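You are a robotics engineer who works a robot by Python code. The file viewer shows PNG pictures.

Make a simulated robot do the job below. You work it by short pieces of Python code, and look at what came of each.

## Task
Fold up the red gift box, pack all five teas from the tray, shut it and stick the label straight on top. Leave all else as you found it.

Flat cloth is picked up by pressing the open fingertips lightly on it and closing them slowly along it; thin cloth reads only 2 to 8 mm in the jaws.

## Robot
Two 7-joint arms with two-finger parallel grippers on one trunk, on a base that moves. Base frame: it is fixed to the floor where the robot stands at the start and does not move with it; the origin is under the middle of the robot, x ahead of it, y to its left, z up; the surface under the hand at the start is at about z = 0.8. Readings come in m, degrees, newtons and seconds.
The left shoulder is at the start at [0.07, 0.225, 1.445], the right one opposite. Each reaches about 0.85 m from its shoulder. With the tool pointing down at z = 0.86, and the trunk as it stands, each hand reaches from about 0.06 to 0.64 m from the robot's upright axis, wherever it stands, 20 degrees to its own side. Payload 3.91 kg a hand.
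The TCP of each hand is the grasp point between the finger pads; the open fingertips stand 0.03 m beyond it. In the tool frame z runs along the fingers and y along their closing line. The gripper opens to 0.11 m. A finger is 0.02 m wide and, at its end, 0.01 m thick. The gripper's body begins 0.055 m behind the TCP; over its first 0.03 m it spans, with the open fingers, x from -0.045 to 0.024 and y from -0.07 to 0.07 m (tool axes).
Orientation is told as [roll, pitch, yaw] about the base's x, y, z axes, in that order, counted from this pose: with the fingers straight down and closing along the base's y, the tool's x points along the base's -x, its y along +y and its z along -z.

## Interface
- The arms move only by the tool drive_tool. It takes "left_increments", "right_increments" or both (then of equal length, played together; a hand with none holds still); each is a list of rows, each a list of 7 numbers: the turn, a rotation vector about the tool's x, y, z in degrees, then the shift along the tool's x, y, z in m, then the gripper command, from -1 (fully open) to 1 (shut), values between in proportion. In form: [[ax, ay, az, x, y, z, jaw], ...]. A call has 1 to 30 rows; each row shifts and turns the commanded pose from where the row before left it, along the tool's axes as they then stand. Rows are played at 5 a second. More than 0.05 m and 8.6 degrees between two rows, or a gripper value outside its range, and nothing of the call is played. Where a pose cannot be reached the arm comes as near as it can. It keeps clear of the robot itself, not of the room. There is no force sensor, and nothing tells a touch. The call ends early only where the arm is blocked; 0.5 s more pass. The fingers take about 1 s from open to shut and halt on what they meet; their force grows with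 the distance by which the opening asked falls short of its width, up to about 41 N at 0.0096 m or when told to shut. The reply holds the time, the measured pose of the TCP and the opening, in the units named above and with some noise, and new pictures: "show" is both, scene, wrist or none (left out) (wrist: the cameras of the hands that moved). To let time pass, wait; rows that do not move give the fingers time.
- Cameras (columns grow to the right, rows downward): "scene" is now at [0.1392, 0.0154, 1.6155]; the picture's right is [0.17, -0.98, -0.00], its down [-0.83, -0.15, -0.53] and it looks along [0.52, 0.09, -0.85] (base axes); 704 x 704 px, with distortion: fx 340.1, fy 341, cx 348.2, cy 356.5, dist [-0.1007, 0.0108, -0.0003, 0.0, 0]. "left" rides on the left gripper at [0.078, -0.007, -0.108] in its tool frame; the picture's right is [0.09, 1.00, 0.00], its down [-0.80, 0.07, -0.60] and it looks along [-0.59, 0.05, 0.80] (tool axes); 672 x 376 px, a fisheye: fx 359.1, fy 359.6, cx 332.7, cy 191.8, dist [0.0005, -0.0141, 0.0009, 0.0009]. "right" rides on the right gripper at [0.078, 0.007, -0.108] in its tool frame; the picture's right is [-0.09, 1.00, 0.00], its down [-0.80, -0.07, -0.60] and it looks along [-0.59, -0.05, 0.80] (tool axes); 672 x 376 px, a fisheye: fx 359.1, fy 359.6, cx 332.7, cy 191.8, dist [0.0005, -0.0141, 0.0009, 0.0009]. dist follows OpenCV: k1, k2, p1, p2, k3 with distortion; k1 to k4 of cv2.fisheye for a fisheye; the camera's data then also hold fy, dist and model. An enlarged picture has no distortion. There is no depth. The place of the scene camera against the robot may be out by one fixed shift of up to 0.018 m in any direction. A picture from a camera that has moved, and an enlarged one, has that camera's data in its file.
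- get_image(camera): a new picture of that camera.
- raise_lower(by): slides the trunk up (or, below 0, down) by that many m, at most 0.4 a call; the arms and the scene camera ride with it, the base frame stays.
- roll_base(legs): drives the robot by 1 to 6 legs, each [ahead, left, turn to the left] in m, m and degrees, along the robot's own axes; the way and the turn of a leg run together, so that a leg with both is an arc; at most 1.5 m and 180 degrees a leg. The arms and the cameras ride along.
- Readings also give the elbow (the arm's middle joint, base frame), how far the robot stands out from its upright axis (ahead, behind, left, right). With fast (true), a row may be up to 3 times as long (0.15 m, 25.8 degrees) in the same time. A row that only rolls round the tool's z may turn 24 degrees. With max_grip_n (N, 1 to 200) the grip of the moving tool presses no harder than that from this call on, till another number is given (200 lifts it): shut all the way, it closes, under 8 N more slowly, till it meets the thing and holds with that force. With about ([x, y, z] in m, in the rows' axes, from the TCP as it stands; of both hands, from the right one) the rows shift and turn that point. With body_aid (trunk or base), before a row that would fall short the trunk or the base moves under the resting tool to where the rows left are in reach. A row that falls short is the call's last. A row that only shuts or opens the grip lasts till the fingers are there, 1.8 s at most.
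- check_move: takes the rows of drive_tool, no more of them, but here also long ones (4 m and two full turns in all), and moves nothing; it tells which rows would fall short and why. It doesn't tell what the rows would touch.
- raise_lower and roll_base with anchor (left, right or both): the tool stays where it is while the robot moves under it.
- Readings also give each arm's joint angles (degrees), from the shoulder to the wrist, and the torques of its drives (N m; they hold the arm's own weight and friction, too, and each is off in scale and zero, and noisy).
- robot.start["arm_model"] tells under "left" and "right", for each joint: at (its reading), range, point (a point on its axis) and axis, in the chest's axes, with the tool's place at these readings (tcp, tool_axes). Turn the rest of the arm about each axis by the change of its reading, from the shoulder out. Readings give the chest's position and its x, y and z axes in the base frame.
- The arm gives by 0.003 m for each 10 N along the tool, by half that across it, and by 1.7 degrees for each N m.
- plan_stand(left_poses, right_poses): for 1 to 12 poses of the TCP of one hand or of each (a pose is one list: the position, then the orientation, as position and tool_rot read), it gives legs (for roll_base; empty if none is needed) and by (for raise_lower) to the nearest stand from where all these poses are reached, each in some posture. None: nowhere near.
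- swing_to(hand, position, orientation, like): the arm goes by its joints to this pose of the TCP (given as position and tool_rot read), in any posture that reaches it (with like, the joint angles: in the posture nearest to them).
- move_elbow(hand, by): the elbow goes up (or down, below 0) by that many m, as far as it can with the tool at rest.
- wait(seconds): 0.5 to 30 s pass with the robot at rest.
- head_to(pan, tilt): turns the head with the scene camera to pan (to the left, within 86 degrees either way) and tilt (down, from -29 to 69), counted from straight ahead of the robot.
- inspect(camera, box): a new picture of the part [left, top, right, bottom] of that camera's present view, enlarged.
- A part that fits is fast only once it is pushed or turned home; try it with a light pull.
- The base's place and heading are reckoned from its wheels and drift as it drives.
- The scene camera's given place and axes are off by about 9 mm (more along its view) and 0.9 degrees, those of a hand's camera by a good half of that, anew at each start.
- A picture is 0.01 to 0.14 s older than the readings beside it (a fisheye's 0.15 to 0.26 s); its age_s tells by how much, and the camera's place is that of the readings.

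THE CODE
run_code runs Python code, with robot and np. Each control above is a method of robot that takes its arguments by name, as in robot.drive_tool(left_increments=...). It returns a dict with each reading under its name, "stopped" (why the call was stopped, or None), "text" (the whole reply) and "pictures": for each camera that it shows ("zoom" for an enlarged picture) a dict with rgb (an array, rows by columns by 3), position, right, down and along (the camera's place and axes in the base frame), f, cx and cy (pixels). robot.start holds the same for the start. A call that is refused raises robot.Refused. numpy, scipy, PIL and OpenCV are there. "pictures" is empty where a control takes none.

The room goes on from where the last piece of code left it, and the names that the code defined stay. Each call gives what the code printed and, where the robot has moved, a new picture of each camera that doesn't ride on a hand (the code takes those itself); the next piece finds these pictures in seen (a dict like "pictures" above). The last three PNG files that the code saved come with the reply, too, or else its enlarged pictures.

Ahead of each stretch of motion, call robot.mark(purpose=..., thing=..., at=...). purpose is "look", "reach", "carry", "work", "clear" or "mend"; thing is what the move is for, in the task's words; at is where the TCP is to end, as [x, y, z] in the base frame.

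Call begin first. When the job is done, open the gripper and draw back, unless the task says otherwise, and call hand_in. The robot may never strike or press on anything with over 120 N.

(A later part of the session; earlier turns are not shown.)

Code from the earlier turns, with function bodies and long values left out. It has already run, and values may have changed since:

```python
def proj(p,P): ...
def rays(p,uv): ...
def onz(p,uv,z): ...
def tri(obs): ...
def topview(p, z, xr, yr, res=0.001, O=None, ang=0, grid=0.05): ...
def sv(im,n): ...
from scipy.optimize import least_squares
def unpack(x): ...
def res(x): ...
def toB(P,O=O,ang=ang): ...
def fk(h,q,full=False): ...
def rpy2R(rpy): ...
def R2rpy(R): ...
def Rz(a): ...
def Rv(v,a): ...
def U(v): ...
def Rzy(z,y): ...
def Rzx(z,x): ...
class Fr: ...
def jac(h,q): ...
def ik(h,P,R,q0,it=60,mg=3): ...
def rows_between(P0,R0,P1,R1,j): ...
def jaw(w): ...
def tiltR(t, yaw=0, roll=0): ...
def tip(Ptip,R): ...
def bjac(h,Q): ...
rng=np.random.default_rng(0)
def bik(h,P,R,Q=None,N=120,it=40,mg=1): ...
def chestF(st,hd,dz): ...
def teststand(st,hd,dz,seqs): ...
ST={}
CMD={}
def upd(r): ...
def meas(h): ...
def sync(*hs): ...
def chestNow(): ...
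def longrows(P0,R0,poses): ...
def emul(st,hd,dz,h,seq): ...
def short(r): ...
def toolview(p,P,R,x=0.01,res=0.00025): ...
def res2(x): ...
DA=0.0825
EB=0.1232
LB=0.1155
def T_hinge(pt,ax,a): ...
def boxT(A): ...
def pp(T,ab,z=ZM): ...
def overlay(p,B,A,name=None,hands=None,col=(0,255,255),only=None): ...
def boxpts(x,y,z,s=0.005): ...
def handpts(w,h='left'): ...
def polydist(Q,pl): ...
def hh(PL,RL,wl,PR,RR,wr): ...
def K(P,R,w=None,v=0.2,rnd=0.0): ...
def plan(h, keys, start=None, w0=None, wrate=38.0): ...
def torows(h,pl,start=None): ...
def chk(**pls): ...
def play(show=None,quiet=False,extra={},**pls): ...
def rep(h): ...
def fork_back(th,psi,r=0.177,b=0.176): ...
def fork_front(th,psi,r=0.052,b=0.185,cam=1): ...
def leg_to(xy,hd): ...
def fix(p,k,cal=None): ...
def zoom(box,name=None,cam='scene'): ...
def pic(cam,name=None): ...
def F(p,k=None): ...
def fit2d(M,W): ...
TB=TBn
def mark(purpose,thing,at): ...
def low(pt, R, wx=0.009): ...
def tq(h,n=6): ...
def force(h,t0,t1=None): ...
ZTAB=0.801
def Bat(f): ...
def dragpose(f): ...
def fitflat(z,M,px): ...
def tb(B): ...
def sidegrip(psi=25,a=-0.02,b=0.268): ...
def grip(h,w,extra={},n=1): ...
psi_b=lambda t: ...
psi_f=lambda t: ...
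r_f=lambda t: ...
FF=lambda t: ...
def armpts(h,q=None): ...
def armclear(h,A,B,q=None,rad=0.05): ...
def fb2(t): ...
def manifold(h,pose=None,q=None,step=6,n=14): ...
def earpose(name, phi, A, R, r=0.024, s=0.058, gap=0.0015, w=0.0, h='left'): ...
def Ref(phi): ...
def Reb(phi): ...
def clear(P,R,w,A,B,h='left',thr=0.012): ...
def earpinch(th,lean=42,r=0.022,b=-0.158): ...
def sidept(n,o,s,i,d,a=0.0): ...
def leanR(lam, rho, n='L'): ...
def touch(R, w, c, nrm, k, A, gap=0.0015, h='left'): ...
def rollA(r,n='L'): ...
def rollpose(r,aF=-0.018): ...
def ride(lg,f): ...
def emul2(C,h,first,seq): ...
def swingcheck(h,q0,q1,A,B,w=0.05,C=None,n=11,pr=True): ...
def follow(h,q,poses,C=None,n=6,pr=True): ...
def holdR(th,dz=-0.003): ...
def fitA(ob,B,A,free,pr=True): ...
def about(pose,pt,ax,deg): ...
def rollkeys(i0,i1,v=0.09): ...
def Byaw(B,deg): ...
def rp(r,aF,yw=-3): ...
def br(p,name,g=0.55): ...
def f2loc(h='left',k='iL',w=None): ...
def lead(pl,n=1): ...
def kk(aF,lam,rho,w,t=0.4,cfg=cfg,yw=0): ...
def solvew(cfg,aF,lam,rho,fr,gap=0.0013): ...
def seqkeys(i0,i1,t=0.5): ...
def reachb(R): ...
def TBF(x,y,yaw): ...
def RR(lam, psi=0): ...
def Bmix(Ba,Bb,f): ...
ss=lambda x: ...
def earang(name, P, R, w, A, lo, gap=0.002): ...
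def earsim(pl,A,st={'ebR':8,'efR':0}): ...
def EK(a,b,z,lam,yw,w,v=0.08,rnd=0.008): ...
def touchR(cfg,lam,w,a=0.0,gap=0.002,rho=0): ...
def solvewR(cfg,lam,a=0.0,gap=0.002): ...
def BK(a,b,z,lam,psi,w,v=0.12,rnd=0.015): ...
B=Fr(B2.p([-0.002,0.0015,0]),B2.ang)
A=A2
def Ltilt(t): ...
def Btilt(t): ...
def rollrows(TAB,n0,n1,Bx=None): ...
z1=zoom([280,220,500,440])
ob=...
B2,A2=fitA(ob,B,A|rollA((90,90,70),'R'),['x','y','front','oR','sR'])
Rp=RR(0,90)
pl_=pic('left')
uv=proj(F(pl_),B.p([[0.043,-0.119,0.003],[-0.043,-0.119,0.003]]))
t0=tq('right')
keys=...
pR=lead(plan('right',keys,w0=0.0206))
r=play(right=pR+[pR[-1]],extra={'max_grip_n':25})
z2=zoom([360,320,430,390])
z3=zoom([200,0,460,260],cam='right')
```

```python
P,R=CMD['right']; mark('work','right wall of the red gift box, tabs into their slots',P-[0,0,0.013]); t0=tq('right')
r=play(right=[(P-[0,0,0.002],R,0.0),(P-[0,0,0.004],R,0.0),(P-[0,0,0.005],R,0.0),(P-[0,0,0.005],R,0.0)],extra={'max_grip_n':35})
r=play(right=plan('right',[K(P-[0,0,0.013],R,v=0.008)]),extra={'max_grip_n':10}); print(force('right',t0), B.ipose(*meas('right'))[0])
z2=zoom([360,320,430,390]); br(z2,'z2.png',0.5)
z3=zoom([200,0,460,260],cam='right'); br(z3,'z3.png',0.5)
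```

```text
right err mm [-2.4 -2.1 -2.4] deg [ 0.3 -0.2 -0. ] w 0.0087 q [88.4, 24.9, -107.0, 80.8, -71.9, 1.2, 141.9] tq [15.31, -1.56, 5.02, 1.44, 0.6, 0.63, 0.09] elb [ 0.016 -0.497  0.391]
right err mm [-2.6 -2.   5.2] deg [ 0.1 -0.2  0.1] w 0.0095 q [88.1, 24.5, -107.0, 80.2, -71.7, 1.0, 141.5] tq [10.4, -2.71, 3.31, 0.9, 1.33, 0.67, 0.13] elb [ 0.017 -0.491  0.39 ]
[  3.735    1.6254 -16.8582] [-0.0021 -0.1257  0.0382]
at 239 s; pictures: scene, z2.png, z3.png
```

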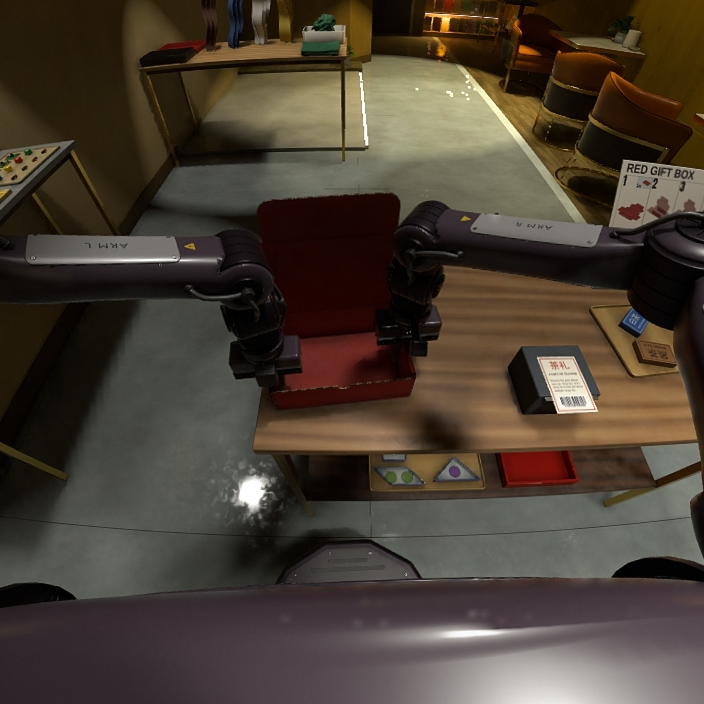

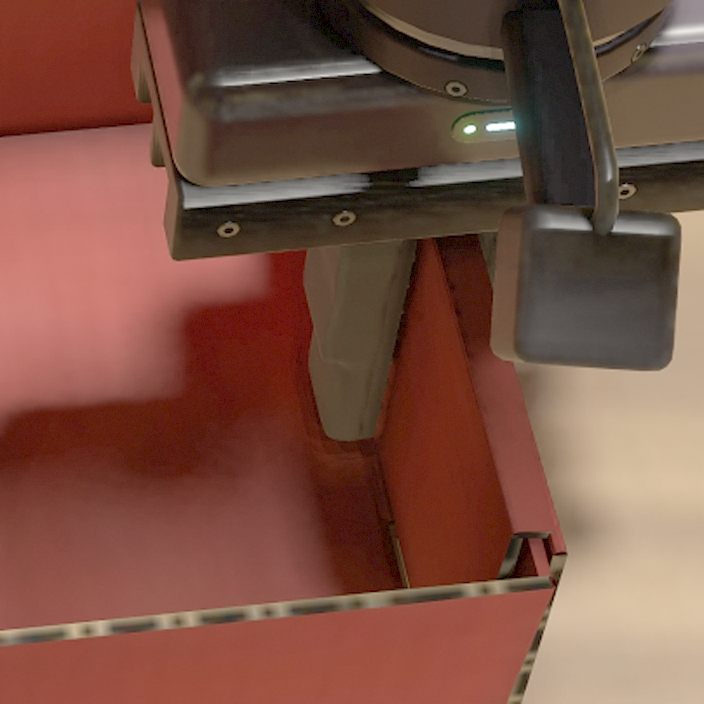

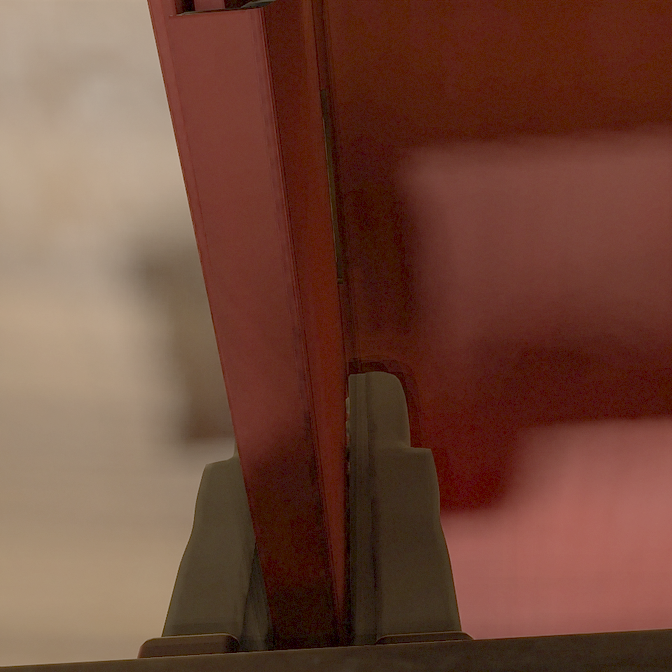

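```python
Pm,Rm=B.ipose(*meas('right'))
pR=lead(plan('right',[K(*B.pose(np.array([Pm[0],Pm[1],0.040]),Rp),w=0.02)|{'t':0.6},K(*B.pose(np.array([0,Pm[1]+0.002,0.056]),Rp),w=0.028,v=0.04)],w0=0.0095),2)
mark('clear','right wall of the red gift box',pR[-1][0])
r=play(right=pR,extra={'max_grip_n':30})
z2=zoom([360,320,430,390]); br(z2,'z2.png',0.5)
z3=zoom([200,0,460,260],cam='right'); br(z3,'z3.png',0.5)
z4=zoom([612,130,672,210],cam='left'); br(z4,'z4.png',0.45)
```

```text
right err mm [-1.5 -1.3 -3.1] deg [ 0.2 -0.2  0.2] w 0.0278 q [91.8, 25.3, -108.0, 83.1, -72.6, 3.4, 143.4] tq [17.81, 0.27, 5.43, 0.29, -0.03, 0.09, 0.02] elb [ 0.014 -0.497  0.405]
at 241 s; pictures: scene, z2.png, z3.png, z4.png
```

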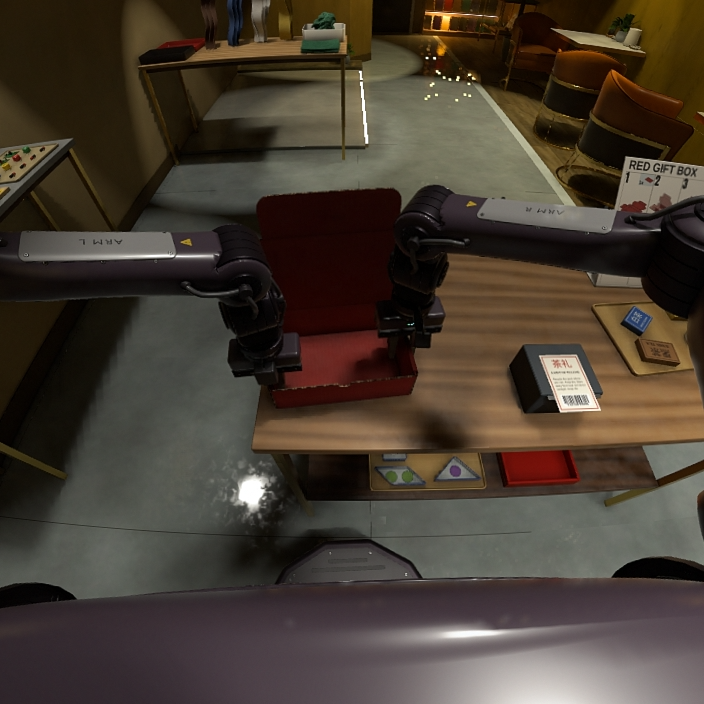

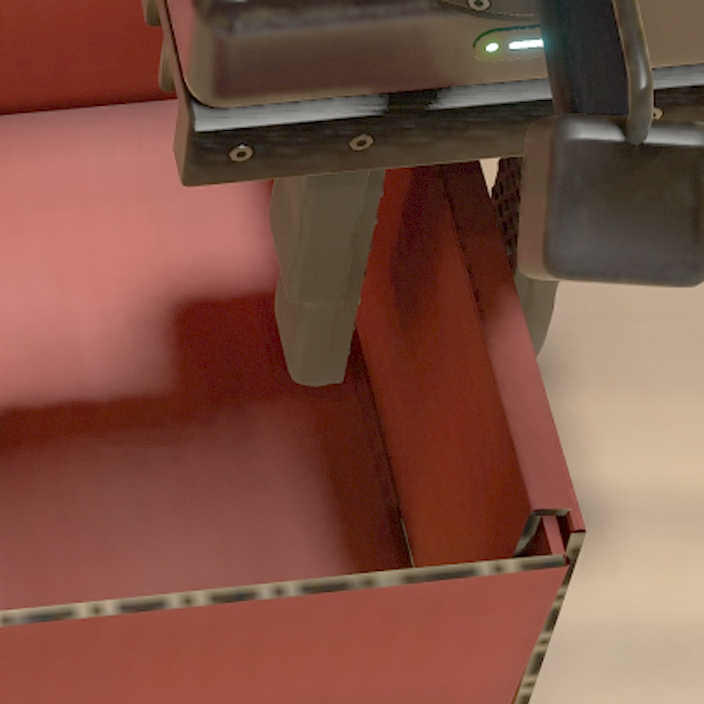

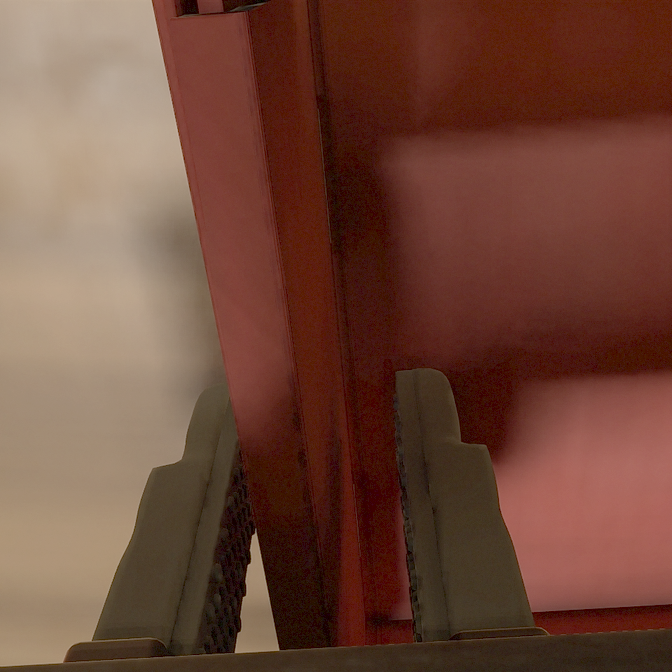

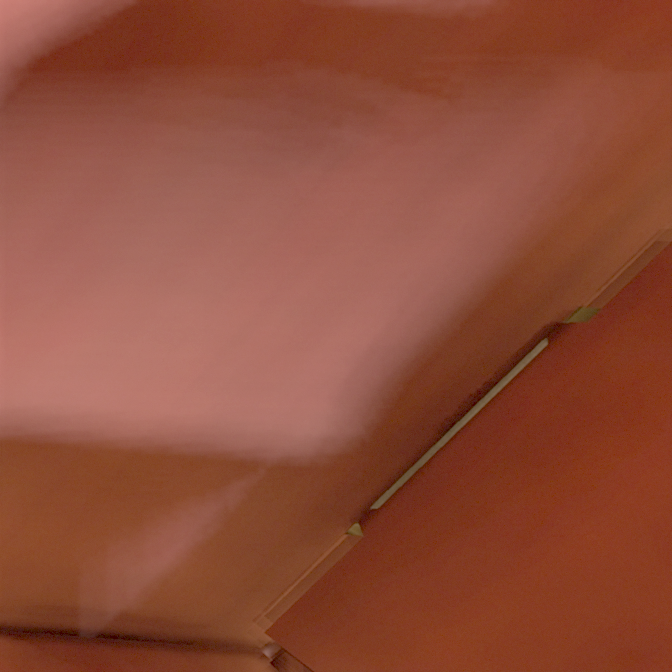

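```python
def RK(a,b,z,v=0.1,rnd=0.0,w=None): return K(*B.pose(*tip([a,b,z],Rp)),v=v,rnd=rnd,w=w)
keys=[RK(0,-0.1235,0.094,0.1,0.006),RK(0,-0.1025,0.092,0.06,0.004),RK(0,-0.1025,0.075,0.025)]
pR=plan('right',keys); mark('work','top of the right wall of the red gift box',pR[-1][0]); t0=tq('right')
r=play(right=pR); print(force('right',t0),B.ipose(*meas('right'))[0])
z2=zoom([360,320,430,390]); br(z2,'z2.png',0.5)
z3=zoom([200,0,460,260],cam='right'); br(z3,'z3.png',0.5)
z4=zoom([612,130,672,210],cam='left'); br(z4,'z4.png',0.45)
```

```text
right err mm [-1.  -0.9  3.2] deg [-0.  -0.2  0.2] w 0.0278 q [100.3, 22.2, -110.8, 85.5, -73.5, 10.4, 148.5] tq [11.41, -0.3, 2.64, -0.77, 0.43, -0.22, -0.01] elb [ 0.014 -0.481  0.451]
[  5.7107   0.5538 -16.4698] [-0.0008 -0.1036  0.1082]
at 244 s; pictures: scene, z2.png, z3.png, z4.png
```

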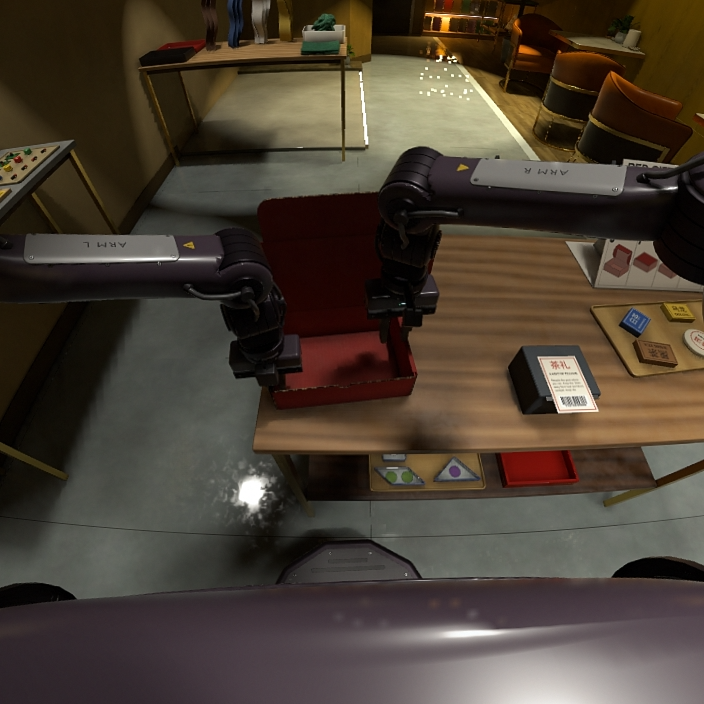

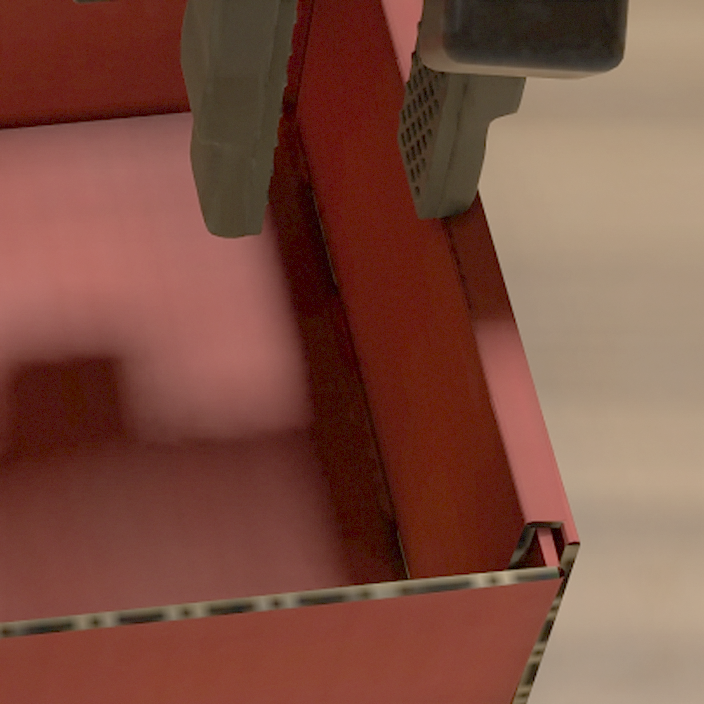

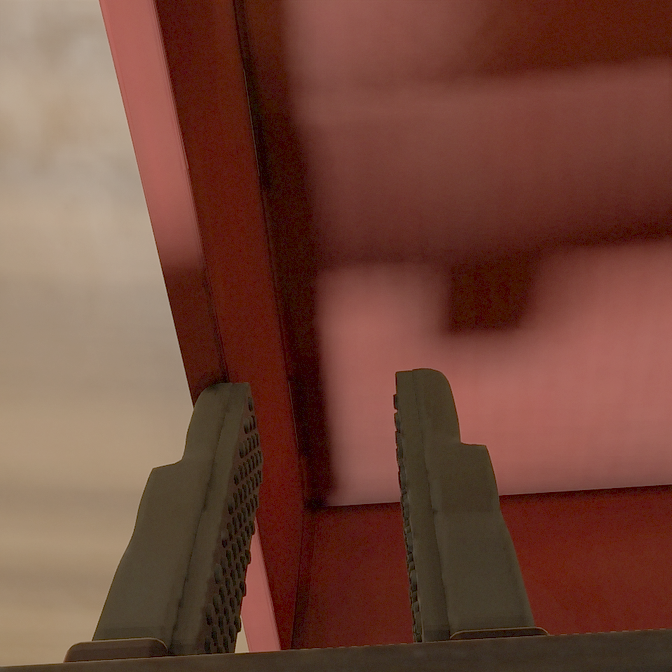

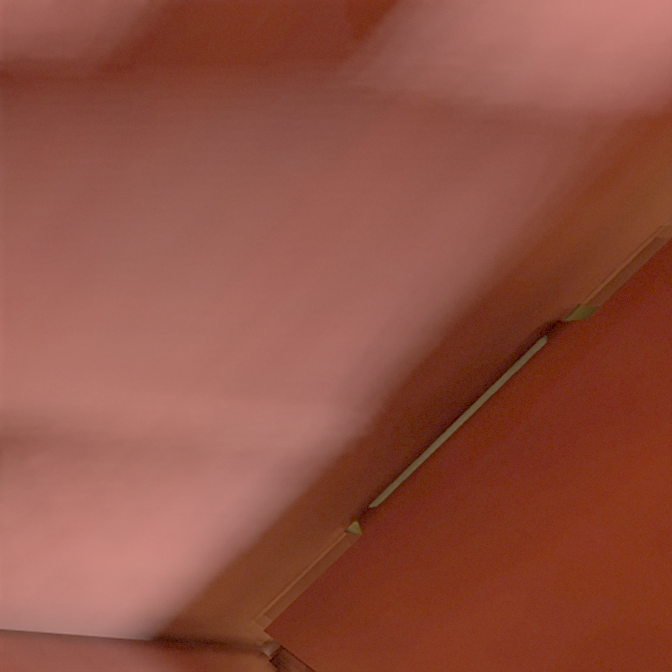

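```python
A|={'oR':90,'sR':90,'iR':90,'efR':90,'ebR':90,'front':85,'back':85.5}
def flappose(n,phi,bk,ld,u=0.14,v=0.048,gam=10):
    sb=1 if n=='L' else -1; T=boxT({'back':bk,'lid':ld,'d'+n:phi})['d'+n]
    U=T[:3,0]; V=sb*T[:3,1]; g=np.radians(gam)
    return pp(T,[(0.1605+u,sb*(LB+v))])[0],Rzx(-(U*np.cos(g)+V*np.sin(g)),V*np.cos(g)-U*np.sin(g))
LS=[(0,85.5,1.6),(45,86,2),(92,87,3),(92,91,25),(92,92,52)]
for s in LS:
    G=flappose('R',*s); print(s,G[0].round(3),G[1][:,2].round(2),clear(*G,0.003,A|{'back':s[1],'lid':s[2],'dR':s[0]},B,'right',0.03))
Cn=chestNow()
for D,dz in ((0.50,-0.24),(0.53,-0.24),(0.555,-0.24),(0.53,-0.12),(0.555,-0.12)):
    C=Fr(B.p([-D,0,0])*[1,1,0]+[0,0,1.4452+dz],B.ang); print('D',D,'dz',dz)
    for h,n,q0 in (('right','R',[88,30,-100,80,-72,3,50]),('left','L',[88,30,-100,80,-72,3,60])):
        seq=[B.pose(*flappose(n,*s)) for s in LS]
        Q,e,mg,pts=bik(h,*C.ipose(*seq[0]),Q=np.array([q0],float)); print(' ',h,Q[0].round(),e.round(3),mg.round())
        follow(h,Q[0],seq[1:],C)
```

```text
(0, 85.5, 1.6) [ 0.096 -0.164  0.219] [-0.05  0.17 -0.98] {'fing:dR': 1.5, 'body:tuck': 18.5}
(45, 86, 2) [ 0.059 -0.149  0.22 ] [ 0.09  0.12 -0.99] {'fing:dR': 1.5, 'body:tuck': 17.4}
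(92, 87, 3) [ 0.039 -0.114  0.219] [ 0.17 -0.01 -0.98] {'fing:dR': 1.5, 'body:tuck': 10.8}
(92, 91, 25) [-0.023 -0.114  0.184] [ 0.59 -0.01 -0.81] {'fing:dR': 1.5, 'body:tuck': 10.8}
(92, 92, 52) [-0.061 -0.114  0.123] [ 0.9  -0.01 -0.44] {'fing:efR': 23.1, 'fing:dR': 1.5, 'fing:oR': 22.3, 'fing:sR': 22.2, 'fing:iR': 22.4, 'body:tuck': 10.8}
D 0.5 dz -0.24
  right [ 107.   22. -110.   60.  -83.   30.   37.] [0.] [1.]
    -> [105.  33. -99.  82. -82.  13.  96.] e 0.000 m 2 [ 0.03 -0.54  0.47]
    -> [ 108.   28. -101.   90.  -83.    7.  154.] e 0.000 m 1 [ 0.04 -0.51  0.48]
    -> [ 92.  41. -91. 123. -83. -34. 171.] e 0.008 m 1 [ 0.02 -0.57  0.41]
    -> [  80.   39. -111.  130.  -63.  -87.  171.] e 0.000 m 1 [ 0.02 -0.57  0.35]
  left [ 107.   22. -110.   60.  -83.   30.   37.] [0.] [1.]
    -> [105.  33. -99.  83. -82.  13.  95.] e 0.000 m 2 [-0.06  0.2   0.47]
    -> [ 108.   28. -101.   90.  -83.    7.  154.] e 0.000 m 1 [-0.04  0.18  0.48]
    -> [ 92.  41. -91. 123. -83. -34. 171.] e 0.008 m 1 [-0.07  0.23  0.41]
    -> [  81.   39. -112.  130.  -62.  -87.  171.] e 0.000 m 1 [-0.07  0.23  0.36]
D 0.53 dz -0.24
  right [ 107.   13. -117.   44.  -83.   38.   30.] [0.] [1.]
    -> [ 105.   28. -100.   72.  -82.   15.   90.] e 0.000 m 2 [ 0.01 -0.52  0.47]
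    -> [ 106.   24. -101.   81.  -83.    7.  149.] e 0.000 m 1 [ 0.02 -0.5   0.48]
    -> [ 104.   37. -105.  118.  -73.  -28.  171.] e 0.000 m 1 [-0.   -0.56  0.46]
    -> [  93.   35. -123.  127.  -49.  -80.  167.] e 0.000 m 5 [ 0.01 -0.56  0.41]
  left [ 107.   13. -117.   44.  -83.   38.   30.] [0.] [1.]
    -> [ 105.   28. -100.   73.  -82.   15.   90.] e 0.000 m 2 [-0.07  0.18  0.47]
    -> [ 106.   24. -101.   81.  -83.    7.  149.] e 0.000 m 1 [-0.06  0.16  0.48]
    -> [ 104.   37. -105.  118.  -73.  -28.  171.] e 0.000 m 1 [-0.1   0.21  0.46]
    -> [  93.   35. -124.  127.  -48.  -80.  167.] e 0.000 m 5 [-0.09  0.21  0.41]
D 0.555 dz -0.24
  right [ 104.    0. -137.   25.  -81.   58.   23.] [0.] [3.]
    -> [ 104.   23. -101.   63.  -83.   16.   85.] e 0.000 m 1 [-0.   -0.5   0.47]
    -> [ 105.   21. -101.   73.  -83.    7.  144.] e 0.000 m 1 [-0.   -0.48  0.48]
    -> [ 103.   36. -104.  113.  -71.  -28.  166.] e 0.000 m 6 [-0.03 -0.56  0.46]
    -> [  99.   32. -129.  123.  -42.  -75.  166.] e 0.000 m 6 [-0.01 -0.54  0.43]
  left [ 104.    1. -136.   25.  -82.   58.   23.] [0.] [2.]
    -> [ 104.   24. -101.   63.  -83.   16.   85.] e 0.000 m 1 [-0.08  0.15  0.47]
    -> [ 105.   21. -101.   73.  -83.    7.  144.] e 0.000 m 1 [-0.08  0.14  0.48]
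    -> [ 103.   37. -104.  113.  -71.  -28.  166.] e 0.000 m 6 [-0.12  0.21  0.46]
    -> [  99.   32. -129.  124.  -41.  -75.  165.] e 0.000 m 7 [-0.1   0.19  0.43]
D 0.53 dz -0.12
  right [  91.   14. -106.   40.  -78.   23.   28.] [0.] [6.]
    -> [ 86.  29. -91.  69. -77.  -0.  86.] e 0.000 m 7 [ 0.02 -0.52  0.5 ]
    -> [ 82.  25. -87.  76. -82. -15. 142.] e 0.000 m 2 [ 0.02 -0.5   0.49]
    -> [ 74.  40. -95. 110. -62. -49. 151.] e 0.000 m 21 [-0.01 -0.57  0.46]
    -> [  89.   15. -146.  110.  -26.  -81.  171.] e 0.005 m 1 [ 0.03 -0.46  0.51]
  left [  91.   15. -108.   41.  -77.   24.   28.] [0.] [7.]
    -> [ 87.  29. -93.  70. -76.   1.  86.] e 0.000 m 8 [-0.07  0.18  0.51]
    -> [ 83.  25. -88.  77. -82. -14. 142.] e 0.000 m 2 [-0.06  0.16  0.49]
    -> [ 75.  40. -96. 110. -62. -48. 152.] e 0.000 m 20 [-0.11  0.22  0.46]
    -> [  89.   15. -146.  110.  -26.  -81.  171.] e 0.005 m 1 [-0.04  0.12  0.51]
D 0.555 dz -0.12
  right [  89.   -0. -126.   17.  -76.   45.   22.] [0.] [8.]
    -> [ 80.  24. -79.  57. -83.  -8.  77.] e 0.000 m 1 [-0.   -0.5   0.48]
    -> [ 81.  21. -83.  68. -83. -16. 136.] e 0.000 m 1 [ 0.   -0.49  0.48]
    -> [ 72.  39. -90. 105. -61. -48. 145.] e 0.000 m 23 [-0.04 -0.57  0.45]
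    -> [  79.   26. -146.  105.   45.  -73.   98.] e 0.000 m 1 [-0.01 -0.52  0.45]
  left [  89.    0. -126.   18.  -76.   44.   22.] [0.] [8.]
    -> [ 80.  24. -79.  57. -83.  -8.  76.] e 0.000 m 1 [-0.08  0.15  0.48]
    -> [ 81.  22. -83.  68. -83. -16. 136.] e 0.000 m 1 [-0.07  0.14  0.48]
    -> [ 72.  39. -90. 105. -61. -48. 145.] e 0.000 m 23 [-0.13  0.22  0.45]
    -> [  78.   26. -146.  105.   46.  -73.   97.] e 0.000 m 1 [-0.1   0.17  0.45]
at 244 s; pictures: none, as the robot has not moved
```

```python
def flappose(n,phi,bk,ld,u=0.14,v=0.048,gam=10,flip=False):
    sb=1 if n=='L' else -1; T=boxT({'back':bk,'lid':ld,'d'+n:phi})['d'+n]
    U=T[:3,0]; V=sb*T[:3,1]; g=np.radians(gam)
    return pp(T,[(0.1605+u,sb*(LB+v))])[0],Rzx(-(U*np.cos(g)+V*np.sin(g)),(V*np.cos(g)-U*np.sin(g))*(-1 if flip else 1))
LS=[(0,85.5,1.6),(33,86,2),(66,87,3),(100,88,4),(100,91,22),(100,92,43)]
def bestq(h,C,pose,q):
    Q0=np.array(q,float)+rng.normal(0,[15,15,20,10,10,15,15],(40,7)); Q,e,mg,pts=bik(h,*C.ipose(*pose),Q=Q0,it=25)
    ok=(e<0.001)&(np.abs(Q[:,5])<88)
    if not ok.any(): return None,-1
    i=np.argmax(np.where(ok,mg,-1)); return Q[i],mg[i]
for gam,v in ((10,0.048),(2,0.052)):
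  for D in (0.47,0.50,0.53):
    for dz in (-0.24,-0.15,-0.07):
        C=Fr(B.p([-D,0,0])*[1,1,0]+[0,0,1.4452+dz],B.ang); q=[88,30,-100,70,-72,10,40]; ms=[]
        seq=[B.pose(*flappose('R',*s,v=v,gam=gam)) for s in LS]
        for g in seq:
            qq,m=bestq('right',C,g,q); ms.append(int(m)); q=q if qq is None else qq
        t=emul2(C,'right',[],seq)
        print(gam,D,dz,ms,np.round(q).astype(int),t[:110].replace('\n',' '))
```

```text
10 0.47 -0.24 [12, 21, 22, 1, -1, -1] [ 110   29 -102  101  -83    5  171] right hand would fall short: row 5, 6 (row 5: joint 5, 7 at its end (1 is at the shoulder); short by 0.05 m an
10 0.47 -0.15 [10, 24, 24, 3, -1, 4] [  77   37 -118  125  -46  -83  168] right hand would fall short: row 5, 6 (row 5: joint 5, 7 at its end (1 is at the shoulder); short by 0.03 m an
10 0.47 -0.07 [25, 27, 27, 8, 16, 13] [  59   31 -134  108   70  -72   70] every row is in reach
10 0.5 -0.24 [17, 21, 21, 5, -1, 2] [ 33  37 -51 130 -82 -87 151] right hand would fall short: row 5, 6 (row 5: joint 5, 7 at its end (1 is at the shoulder); short by 0.033 m a
10 0.5 -0.15 [17, 24, 24, 7, -1, 14] [  82   37 -122  122  -33  -77  157] every row is in reach
10 0.5 -0.07 [22, 27, 27, 12, 20, 15] [  64   34 -131  108   46  -71   90] every row is in reach
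10 0.53 -0.24 [13, 20, 21, 8, -1, 1] [ 55  39 -70 124 -83 -78 167] right hand would fall short: row 5, 6 (row 5: joint 5, 7 at its end (1 is at the shoulder); short by 0.011 m a
10 0.53 -0.15 [16, 23, 23, 11, 6, 25] [  81   39 -121  118  -22  -73  145] every row is in reach
10 0.53 -0.07 [19, 25, 27, 15, 22, 20] [  66   35 -127  106   28  -69  103] every row is in reach
2 0.47 -0.24 [12, 17, 19, 4, -1, -1] [ 114   27 -109   96  -79   17  168] right hand would fall short: row 5, 6 (row 5: joint 5, 7 at its end (1 is at the shoulder); short by 0.039 m a
2 0.47 -0.15 [13, 18, 21, 5, -1, 17] [  67   44 -103  126  -46  -75  155] right hand would fall short: row 5, 6 (row 5: joint 5, 7 at its end (1 is at the shoulder); short by 0.02 m an
2 0.47 -0.07 [21, 23, 23, 10, 10, 29] [  48   43 -113  114   40  -68   79] every row is in reach
2 0.5 -0.24 [4, 16, 18, 7, -1, -1] [ 116   22 -114   88  -76   21  164] right hand would fall short: row 5, 6 (row 5: joint 5, 7 at its end (1 is at the shoulder); short by 0.021 m a
2 0.5 -0.15 [12, 18, 20, 9, 1, 21] [  69   44 -103  122  -42  -71  150] every row is in reach
2 0.5 -0.07 [16, 22, 23, 13, 12, 32] [  57   43 -114  112   16  -68  103] every row is in reach
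2 0.53 -0.24 [4, 14, 17, 11, -1, -1] [ 117   18 -119   80  -73   25  161] right hand would fall short: row 6 (row 6: joint 5, 7 at its end (1 is at the shoulder); short by 0.058 m and 
2 0.53 -0.15 [11, 18, 20, 12, 5, 26] [  69   44 -102  118  -39  -67  146] every row is in reach
2 0.53 -0.07 [17, 20, 23, 16, 17, 36] [  52   43 -103  108    9  -65  101] every row is in reach
at 244 s; pictures: scene
```

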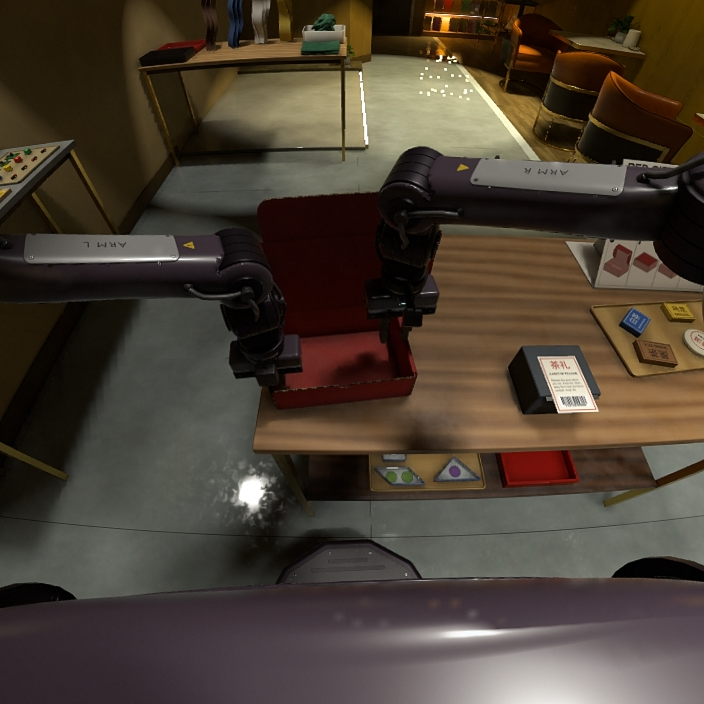

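```python
pR=plan('right',[K(*B.pose(*tip([-0.005,-0.11,0.125],Rp)),v=0.1,rnd=0.015),K(*B.pose(*tip([-0.04,-0.2,0.16],RR(0,55))),w=0.06,v=0.14)])
mark('clear','right wall of the red gift box',pR[-1][0])
r=play(right=pR)
z2=zoom([360,320,430,390]); br(z2,'z2.png',0.5)
mark('look','teas on the tray',pR[-1][0])
r=upd(robot.head_to(pan=-50,tilt=40)); pT=pic('scene')
print(proj(F(pT),TB.p([[0.15,-0.77,0],[0.38,-0.77,0],[0.38,-1.2,0],[0.15,-1.2,0]])*[1,1,0]+[0,0,ZTAB]))
```

```text
right err mm [-3.7 -4.1 -4. ] deg [ 0.7 -0.1  0.1] w 0.0602 q [119.6, 39.8, -120.6, 102.4, -74.0, 19.7, 109.9] tq [14.95, -2.29, 5.05, -2.02, -0.07, 0.06, 0.01] elb [-0.049 -0.565  0.512]
[[380.9621 374.572 ]
 [319.2009 337.2476]
 [405.3728 285.5212]
 [461.9122 309.3167]]
at 247 s; pictures: scene, z2.png
```

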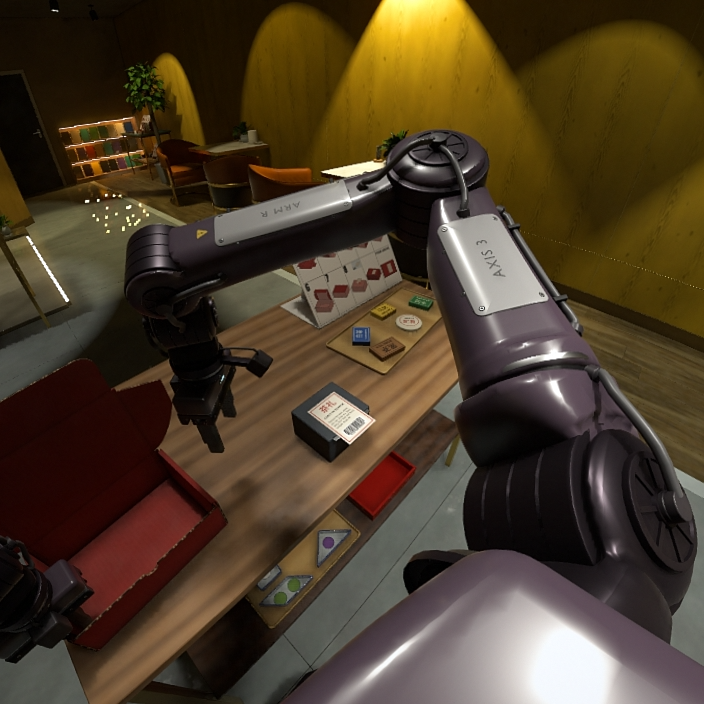

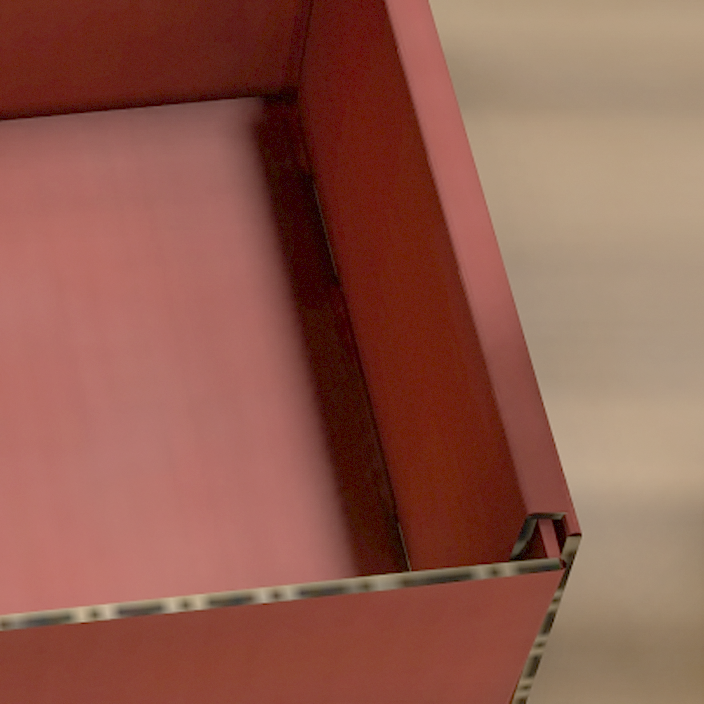

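```python
zT=zoom([320,265,450,395],'zT.png')
def topTB(p,z,xr,yr,res=0.0006): return topview(F(p),ZTAB+z,xr,yr,res,O=TB.o[:2],ang=TB.ang)
sv(topTB(zT,0.025,(0.1,0.42),(-1.24,-0.72)),'tv.png')
zS=zoom([280,220,420,340],'zS.png')
```

```text
at 247 s; pictures: zT.png, tv.png, zS.png
```

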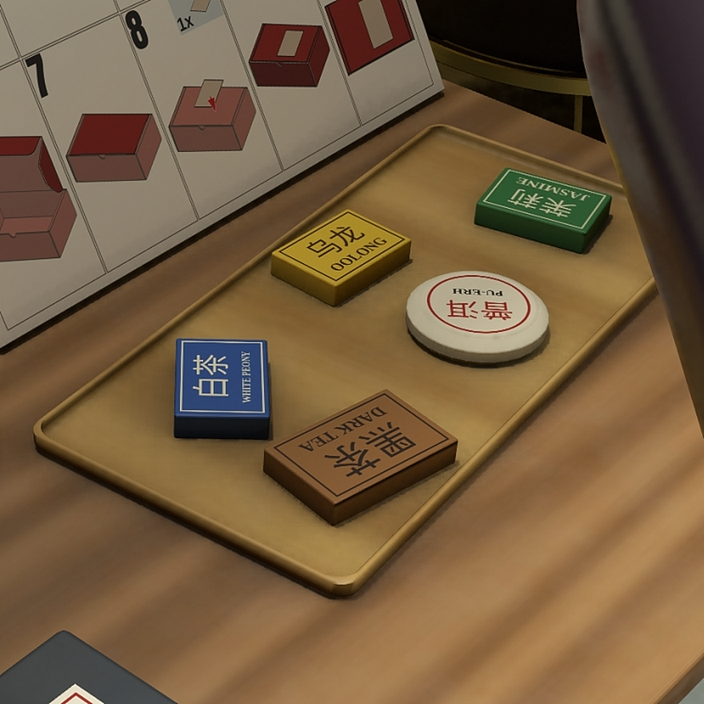

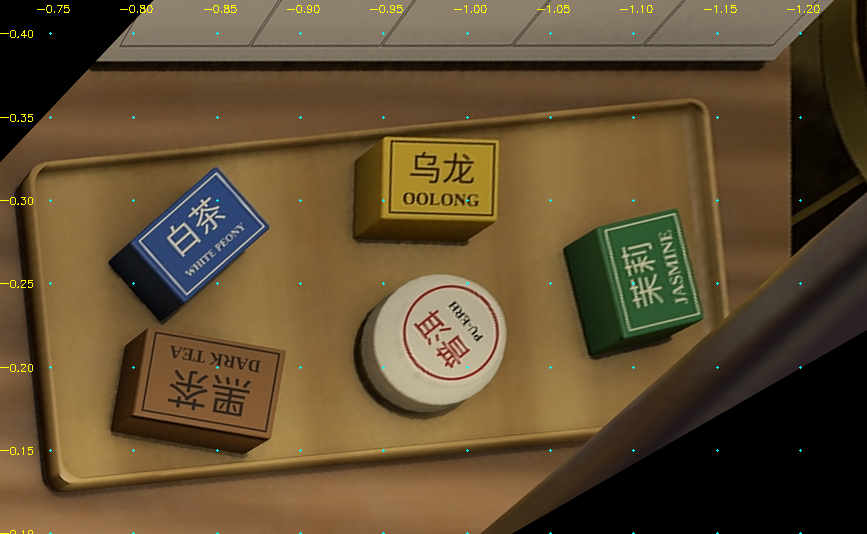

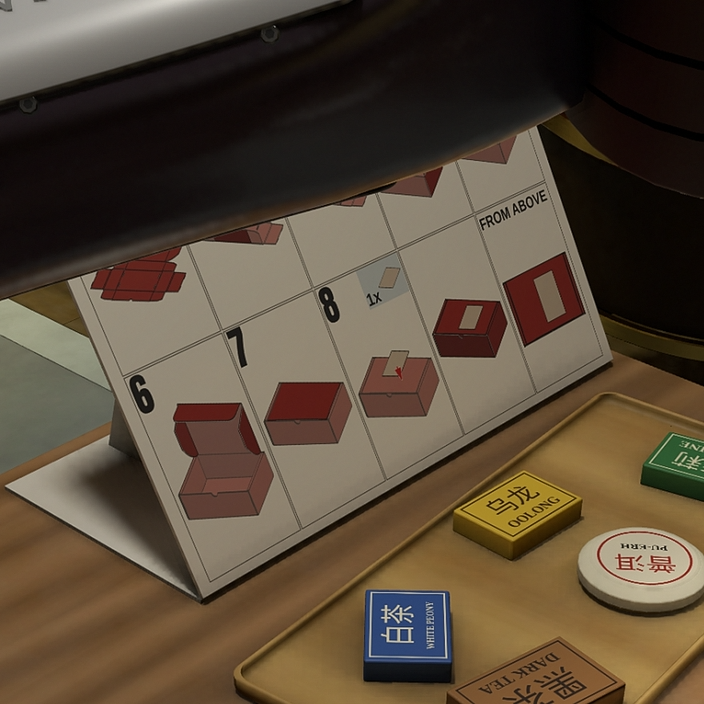

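```python
def TBp(x,y,z=0): return TB.p([x,y,0])*[1,1,0]+[0,0,ZTAB+z]
def teacorner(x,sx,sy,top,z0=0.004):
    X,Y,yaw,L,W,H=x; d=Rz(yaw)@[sx*L/2,sy*W/2,0]; return TBp(X+d[0],Y+d[1],z0+H*top)
def fittea(x0,obs,free=range(6),pr=True):
    x0=np.array(x0,float); free=list(free); sc=np.array([.001,.001,1,.001,.001,.001])
    C=[(sx,sy) for sx in(1,-1) for sy in(1,-1)]
    def mk(v): x=x0.copy(); x[free]+=v*sc[free]; return x
    def rs(v):
        x=mk(v); o=[]
        for p,top,uv in obs:
            d=proj(F(p),[teacorner(x,*c,top) for c in C])-uv; o.append(d[np.argmin(np.linalg.norm(d,axis=1))])
        return np.concatenate(o+[0.003*v])
    s=least_squares(rs,np.zeros(len(free)),loss='soft_l1'); x=mk(s.x)
    if pr: print(x.round(4),s.fun[:-len(free)].round().astype(int))
    return x
TEA={}
TEA['blue']=fittea([0.28,-0.84,-48,0.068,0.047,0.02],[(zT,1,u) for u in((176,339),(267,340),(270,417),(175,416))]+[(zT,0,u) for u in((175,438),(270,439))])
TEA['brown']=fittea([0.19,-0.845,80,0.082,0.054,0.018],[(zT,1,u) for u in((386,390),(457,440),(333,505),(264,451))]+[(zT,0,u) for u in((334,524),(456,460),(264,472))])
TEA['yellow']=fittea([0.315,-0.985,90,0.068,0.047,0.02],[(zT,1,u) for u in((349,210),(410,239),(334,285),(272,253))]+[(zT,0,u) for u in((334,306),(410,259),(272,274))])
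TEA['green']=fittea([0.255,-1.11,12,0.068,0.047,0.02],[(zT,1,u) for u in((506,168),(612,196),(584,234),(475,204))]+[(zT,0,u) for u in((582,254),(474,224),(609,216))])
for z in (0.015,0.02,0.025): print(z,TB.inv(onz(F(zT),[(406,314),(550,322),(479,303),(428,300),(531,307)],ZTAB+z))[:,:2].round(4).tolist())
print(TB.inv(onz(F(zT),[(408,330),(478,364),(545,338)],ZTAB+0.004))[:,:2].round(4))
print('tray',TB.inv(onz(F(zT),[(32,432),(343,592),(436,123)],ZTAB+0.01))[:,:2].round(4))
print('sheet',TB.inv(onz(F(zS),[(201,601),(612,364)],ZTAB+0.0))[:,:2].round(4))
zD=zoom([280,370,390,480],'zD.png')
```

```text
[  0.2845  -0.8465 -48.016    0.069    0.0498   0.0146] [0 0 0 0 1 0 0 0 0 0 0 0]
[ 0.1952 -0.8528 80.6925  0.0849  0.0531  0.0132] [ 0  0  1  0  2  0  1  0 -1  1 -1  0 -1 -1]
[ 0.3187 -0.993  88.4182  0.0697  0.0475  0.0141] [ 0 -1  1  0  1  0  1  0 -1  0 -2  0  0  0]
[ 0.2614 -1.1197 13.5853  0.0692  0.0505  0.0139] [ 0  0  0  0  1  0  1  0 -1  0 -1  0 -1  0]
0.015 [[0.2515, -0.9662], [0.188, -1.0155], [0.2279, -1.0037], [0.2508, -0.9861], [0.2042, -1.0207]]
0.02 [[0.2474, -0.9601], [0.1845, -1.0089], [0.2241, -0.9972], [0.2468, -0.9798], [0.2005, -1.014]]
0.025 [[0.2434, -0.9539], [0.1811, -1.0023], [0.2203, -0.9907], [0.2428, -0.9734], [0.1969, -1.0074]]
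[[ 0.2499 -0.9678]
 [ 0.202  -0.9682]
 [ 0.1889 -1.0148]]
tray [[ 0.3322 -0.7509]
 [ 0.1384 -0.7666]
 [ 0.3749 -1.1648]]
sheet [[ 0.4079 -0.7975]
 [ 0.4052 -1.2173]]
at 247 s; pictures: zD.png
```

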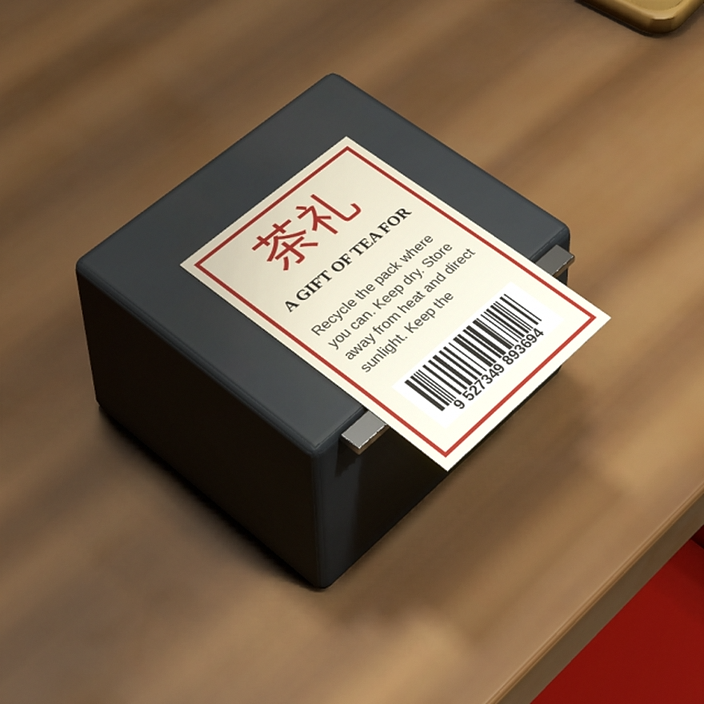

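```python
TEA['round']=np.array([0.221,-0.992,0,0.08,0.08,0.015])
def VR(camdir,tilt=0,tdir=0):  # vertical tool, camera towards world direction camdir (table frame degrees)
    return Rz(TB.ang+camdir)@np.diag([1.,-1,-1])
CAMD={'yellow':178.4,'brown':170.7,'blue':222.0,'green':193.6,'round':170}
SLOTS={'round':(0.03,0.046,180),'blue':(-0.042,0.055,180),'yellow':(0.033,-0.055,180),'brown':(-0.032,-0.046,180),'green':(-0.03,-0.046,270)}
for st,hd in (((-0.31,-0.60),33),((-0.31,-0.62),35)):
  Bn=TBF(st[0]+0.54*np.cos(np.radians(hd)),st[1]+0.54*np.sin(np.radians(hd)),hd); print(st,hd,tb(Bn))
  for dz in (-0.24,-0.16):
    C=chestF(st,hd,dz); o=[]; seq=[]
    for n in SLOTS:
        g=(TBp(*TEA[n][:2],0.036),VR(CAMD[n])); a,b,cd=SLOTS[n]; g2=(Bn.p([a,b,0.036]),VR(hd+cd))
        q,m=bestq('right',C,g,[70,70,-80,70,-60,10,80]); q2,m2=bestq('right',C,g2,[80,10,-100,60,-70,10,cd==180 and 130 or 40]); o.append((n,int(m),int(m2),None if q is None else q.round().astype(int).tolist(),None if q2 is None else q2.round().astype(int).tolist()))
        up=np.array([0,0,0.12]); seq+=[(g[0]+up,g[1]),g,(g2[0]+up,g2[1]),g2]
    print(dz,*o,sep='\n  '); print('  ',emul2(C,'right',[],seq[:8])[:150],'|',emul2(C,'right',[],seq[8:16])[:150],'|',emul2(C,'right',[],seq[16:])[:150])
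```

```text
(-0.31, -0.6) 33 (array([ 0.1429, -0.3059]), np.float64(33.0))
-0.24
  ('round', 36, 6, [28, 110, -71, 95, -47, 14, 127], [88, -16, -124, 36, -67, 25, 148])
  ('blue', 13, 12, [86, 88, -106, 91, -70, 0, 84], [88, -5, -110, 62, -72, 7, 159])
  ('yellow', 14, 19, [93, 90, -116, 65, -69, 9, 102], [93, 4, -121, 58, -64, 18, 148])
  ('brown', 26, 16, [29, 104, -61, 113, -57, 0, 145], [91, 12, -113, 77, -68, 7, 156])
  ('green', 41, 21, [6, 103, -61, 64, -42, 33, 91], [96, 10, -120, 78, -62, 12, 69])
   right hand would fall short: row 1, 2, 3, 5, 6, 7, 8 (row 1: joint 3, 5 at its end (1 is at the shoulder); short by 0.283 m and 47.0 degrees; the last | right hand would fall short: row 1, 2, 3, 5, 6 (row 1: joint 3, 5 at its end (1 is at the shoulder); short by 0.256 m and 37.0 degrees; another postur | right hand would fall short: row 1, 2, 3 (row 1: joint 3, 5 at its end (1 is at the shoulder); short by 0.408 m and 38.0 degrees; another posture of t
-0.16
  ('round', 44, 1, [23, 99, -74, 87, -39, 11, 127], [66, -20, -45, 3, -58, -50, 89])
  ('blue', 29, 15, [79, 81, -114, 84, -55, 2, 85], [75, -8, -108, 50, -69, -1, 150])
  ('yellow', 31, 22, [71, 82, -112, 59, -53, 17, 108], [81, -1, -121, 44, -61, 15, 141])
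  ('brown', 32, 21, [66, 93, -105, 103, -52, -7, 140], [82, 9, -116, 67, -62, 2, 151])
  ('green', 41, 24, [51, 89, -105, 51, -43, 29, 85], [84, 7, -120, 67, -60, 5, 63])
   right hand would fall short: row 1, 2, 3, 4, 7, 8 (row 1: joint 3, 5 at its end (1 is at the shoulder); short by 0.26 m and 41.0 degrees; the last pos | every row is in reach | right hand would fall short: row 1, 2, 3 (row 1: joint 3, 5 at its end (1 is at the shoulder); short by 0.389 m and 36.0 degrees; another posture of t
(-0.31, -0.62) 35 (array([ 0.1323, -0.3103]), np.float64(35.0))
-0.24
  ('round', 35, 6, [31, 112, -74, 98, -46, 13, 130], [88, -16, -124, 36, -68, 25, 148])
  ('blue', 13, 12, [93, 89, -113, 93, -70, -1, 86], [88, -5, -110, 63, -71, 8, 159])
  ('yellow', 17, 21, [35, 93, -61, 70, -66, 11, 107], [94, 3, -125, 59, -61, 21, 150])
  ('brown', 25, 14, [38, 103, -69, 114, -59, -2, 147], [90, 12, -112, 77, -69, 5, 155])
  ('green', 41, 17, [16, 105, -71, 69, -41, 31, 93], [93, 11, -116, 77, -66, 8, 67])
   right hand would fall short: row 1, 2, 3, 5, 6, 7, 8 (row 1: joint 3, 5 at its end (1 is at the shoulder); short by 0.284 m and 48.0 degrees; the last | right hand would fall short: row 1, 2, 3, 5, 6 (row 1: joint 3, 5 at its end (1 is at the shoulder); short by 0.266 m and 40.0 degrees; another postur | right hand would fall short: row 1, 2, 3 (row 1: joint 3, 5 at its end (1 is at the shoulder); short by 0.409 m and 39.0 degrees; another posture of t
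-0.16
  ('round', 43, -1, [34, 100, -85, 89, -40, 9, 129], None)
  ('blue', 29, 15, [79, 82, -115, 86, -55, 1, 87], [75, -8, -108, 50, -69, -1, 149])
  ('yellow', 32, 22, [73, 84, -114, 63, -52, 16, 111], [81, -1, -121, 44, -61, 14, 141])
  ('brown', 30, 21, [77, 94, -116, 105, -52, -8, 142], [81, 9, -115, 67, -63, 2, 151])
  ('green', 46, 24, [16, 93, -74, 58, -37, 29, 92], [85, 6, -123, 68, -57, 7, 65])
   right hand would fall short: row 1, 2, 3, 4, 7, 8 (row 1: joint 3, 5 at its end (1 is at the shoulder); short by 0.263 m and 43.0 degrees; the last po | right hand would fall short: row 1 (row 1: joint 3, 5 at its end (1 is at the shoulder); short by 0.202 m and 30.0 degrees; another posture of the arm | right hand would fall short: row 1, 2, 3 (row 1: joint 3, 5 at its end (1 is at the shoulder); short by 0.392 m and 38.0 degrees; another posture of t
at 247 s; pictures: scene
```

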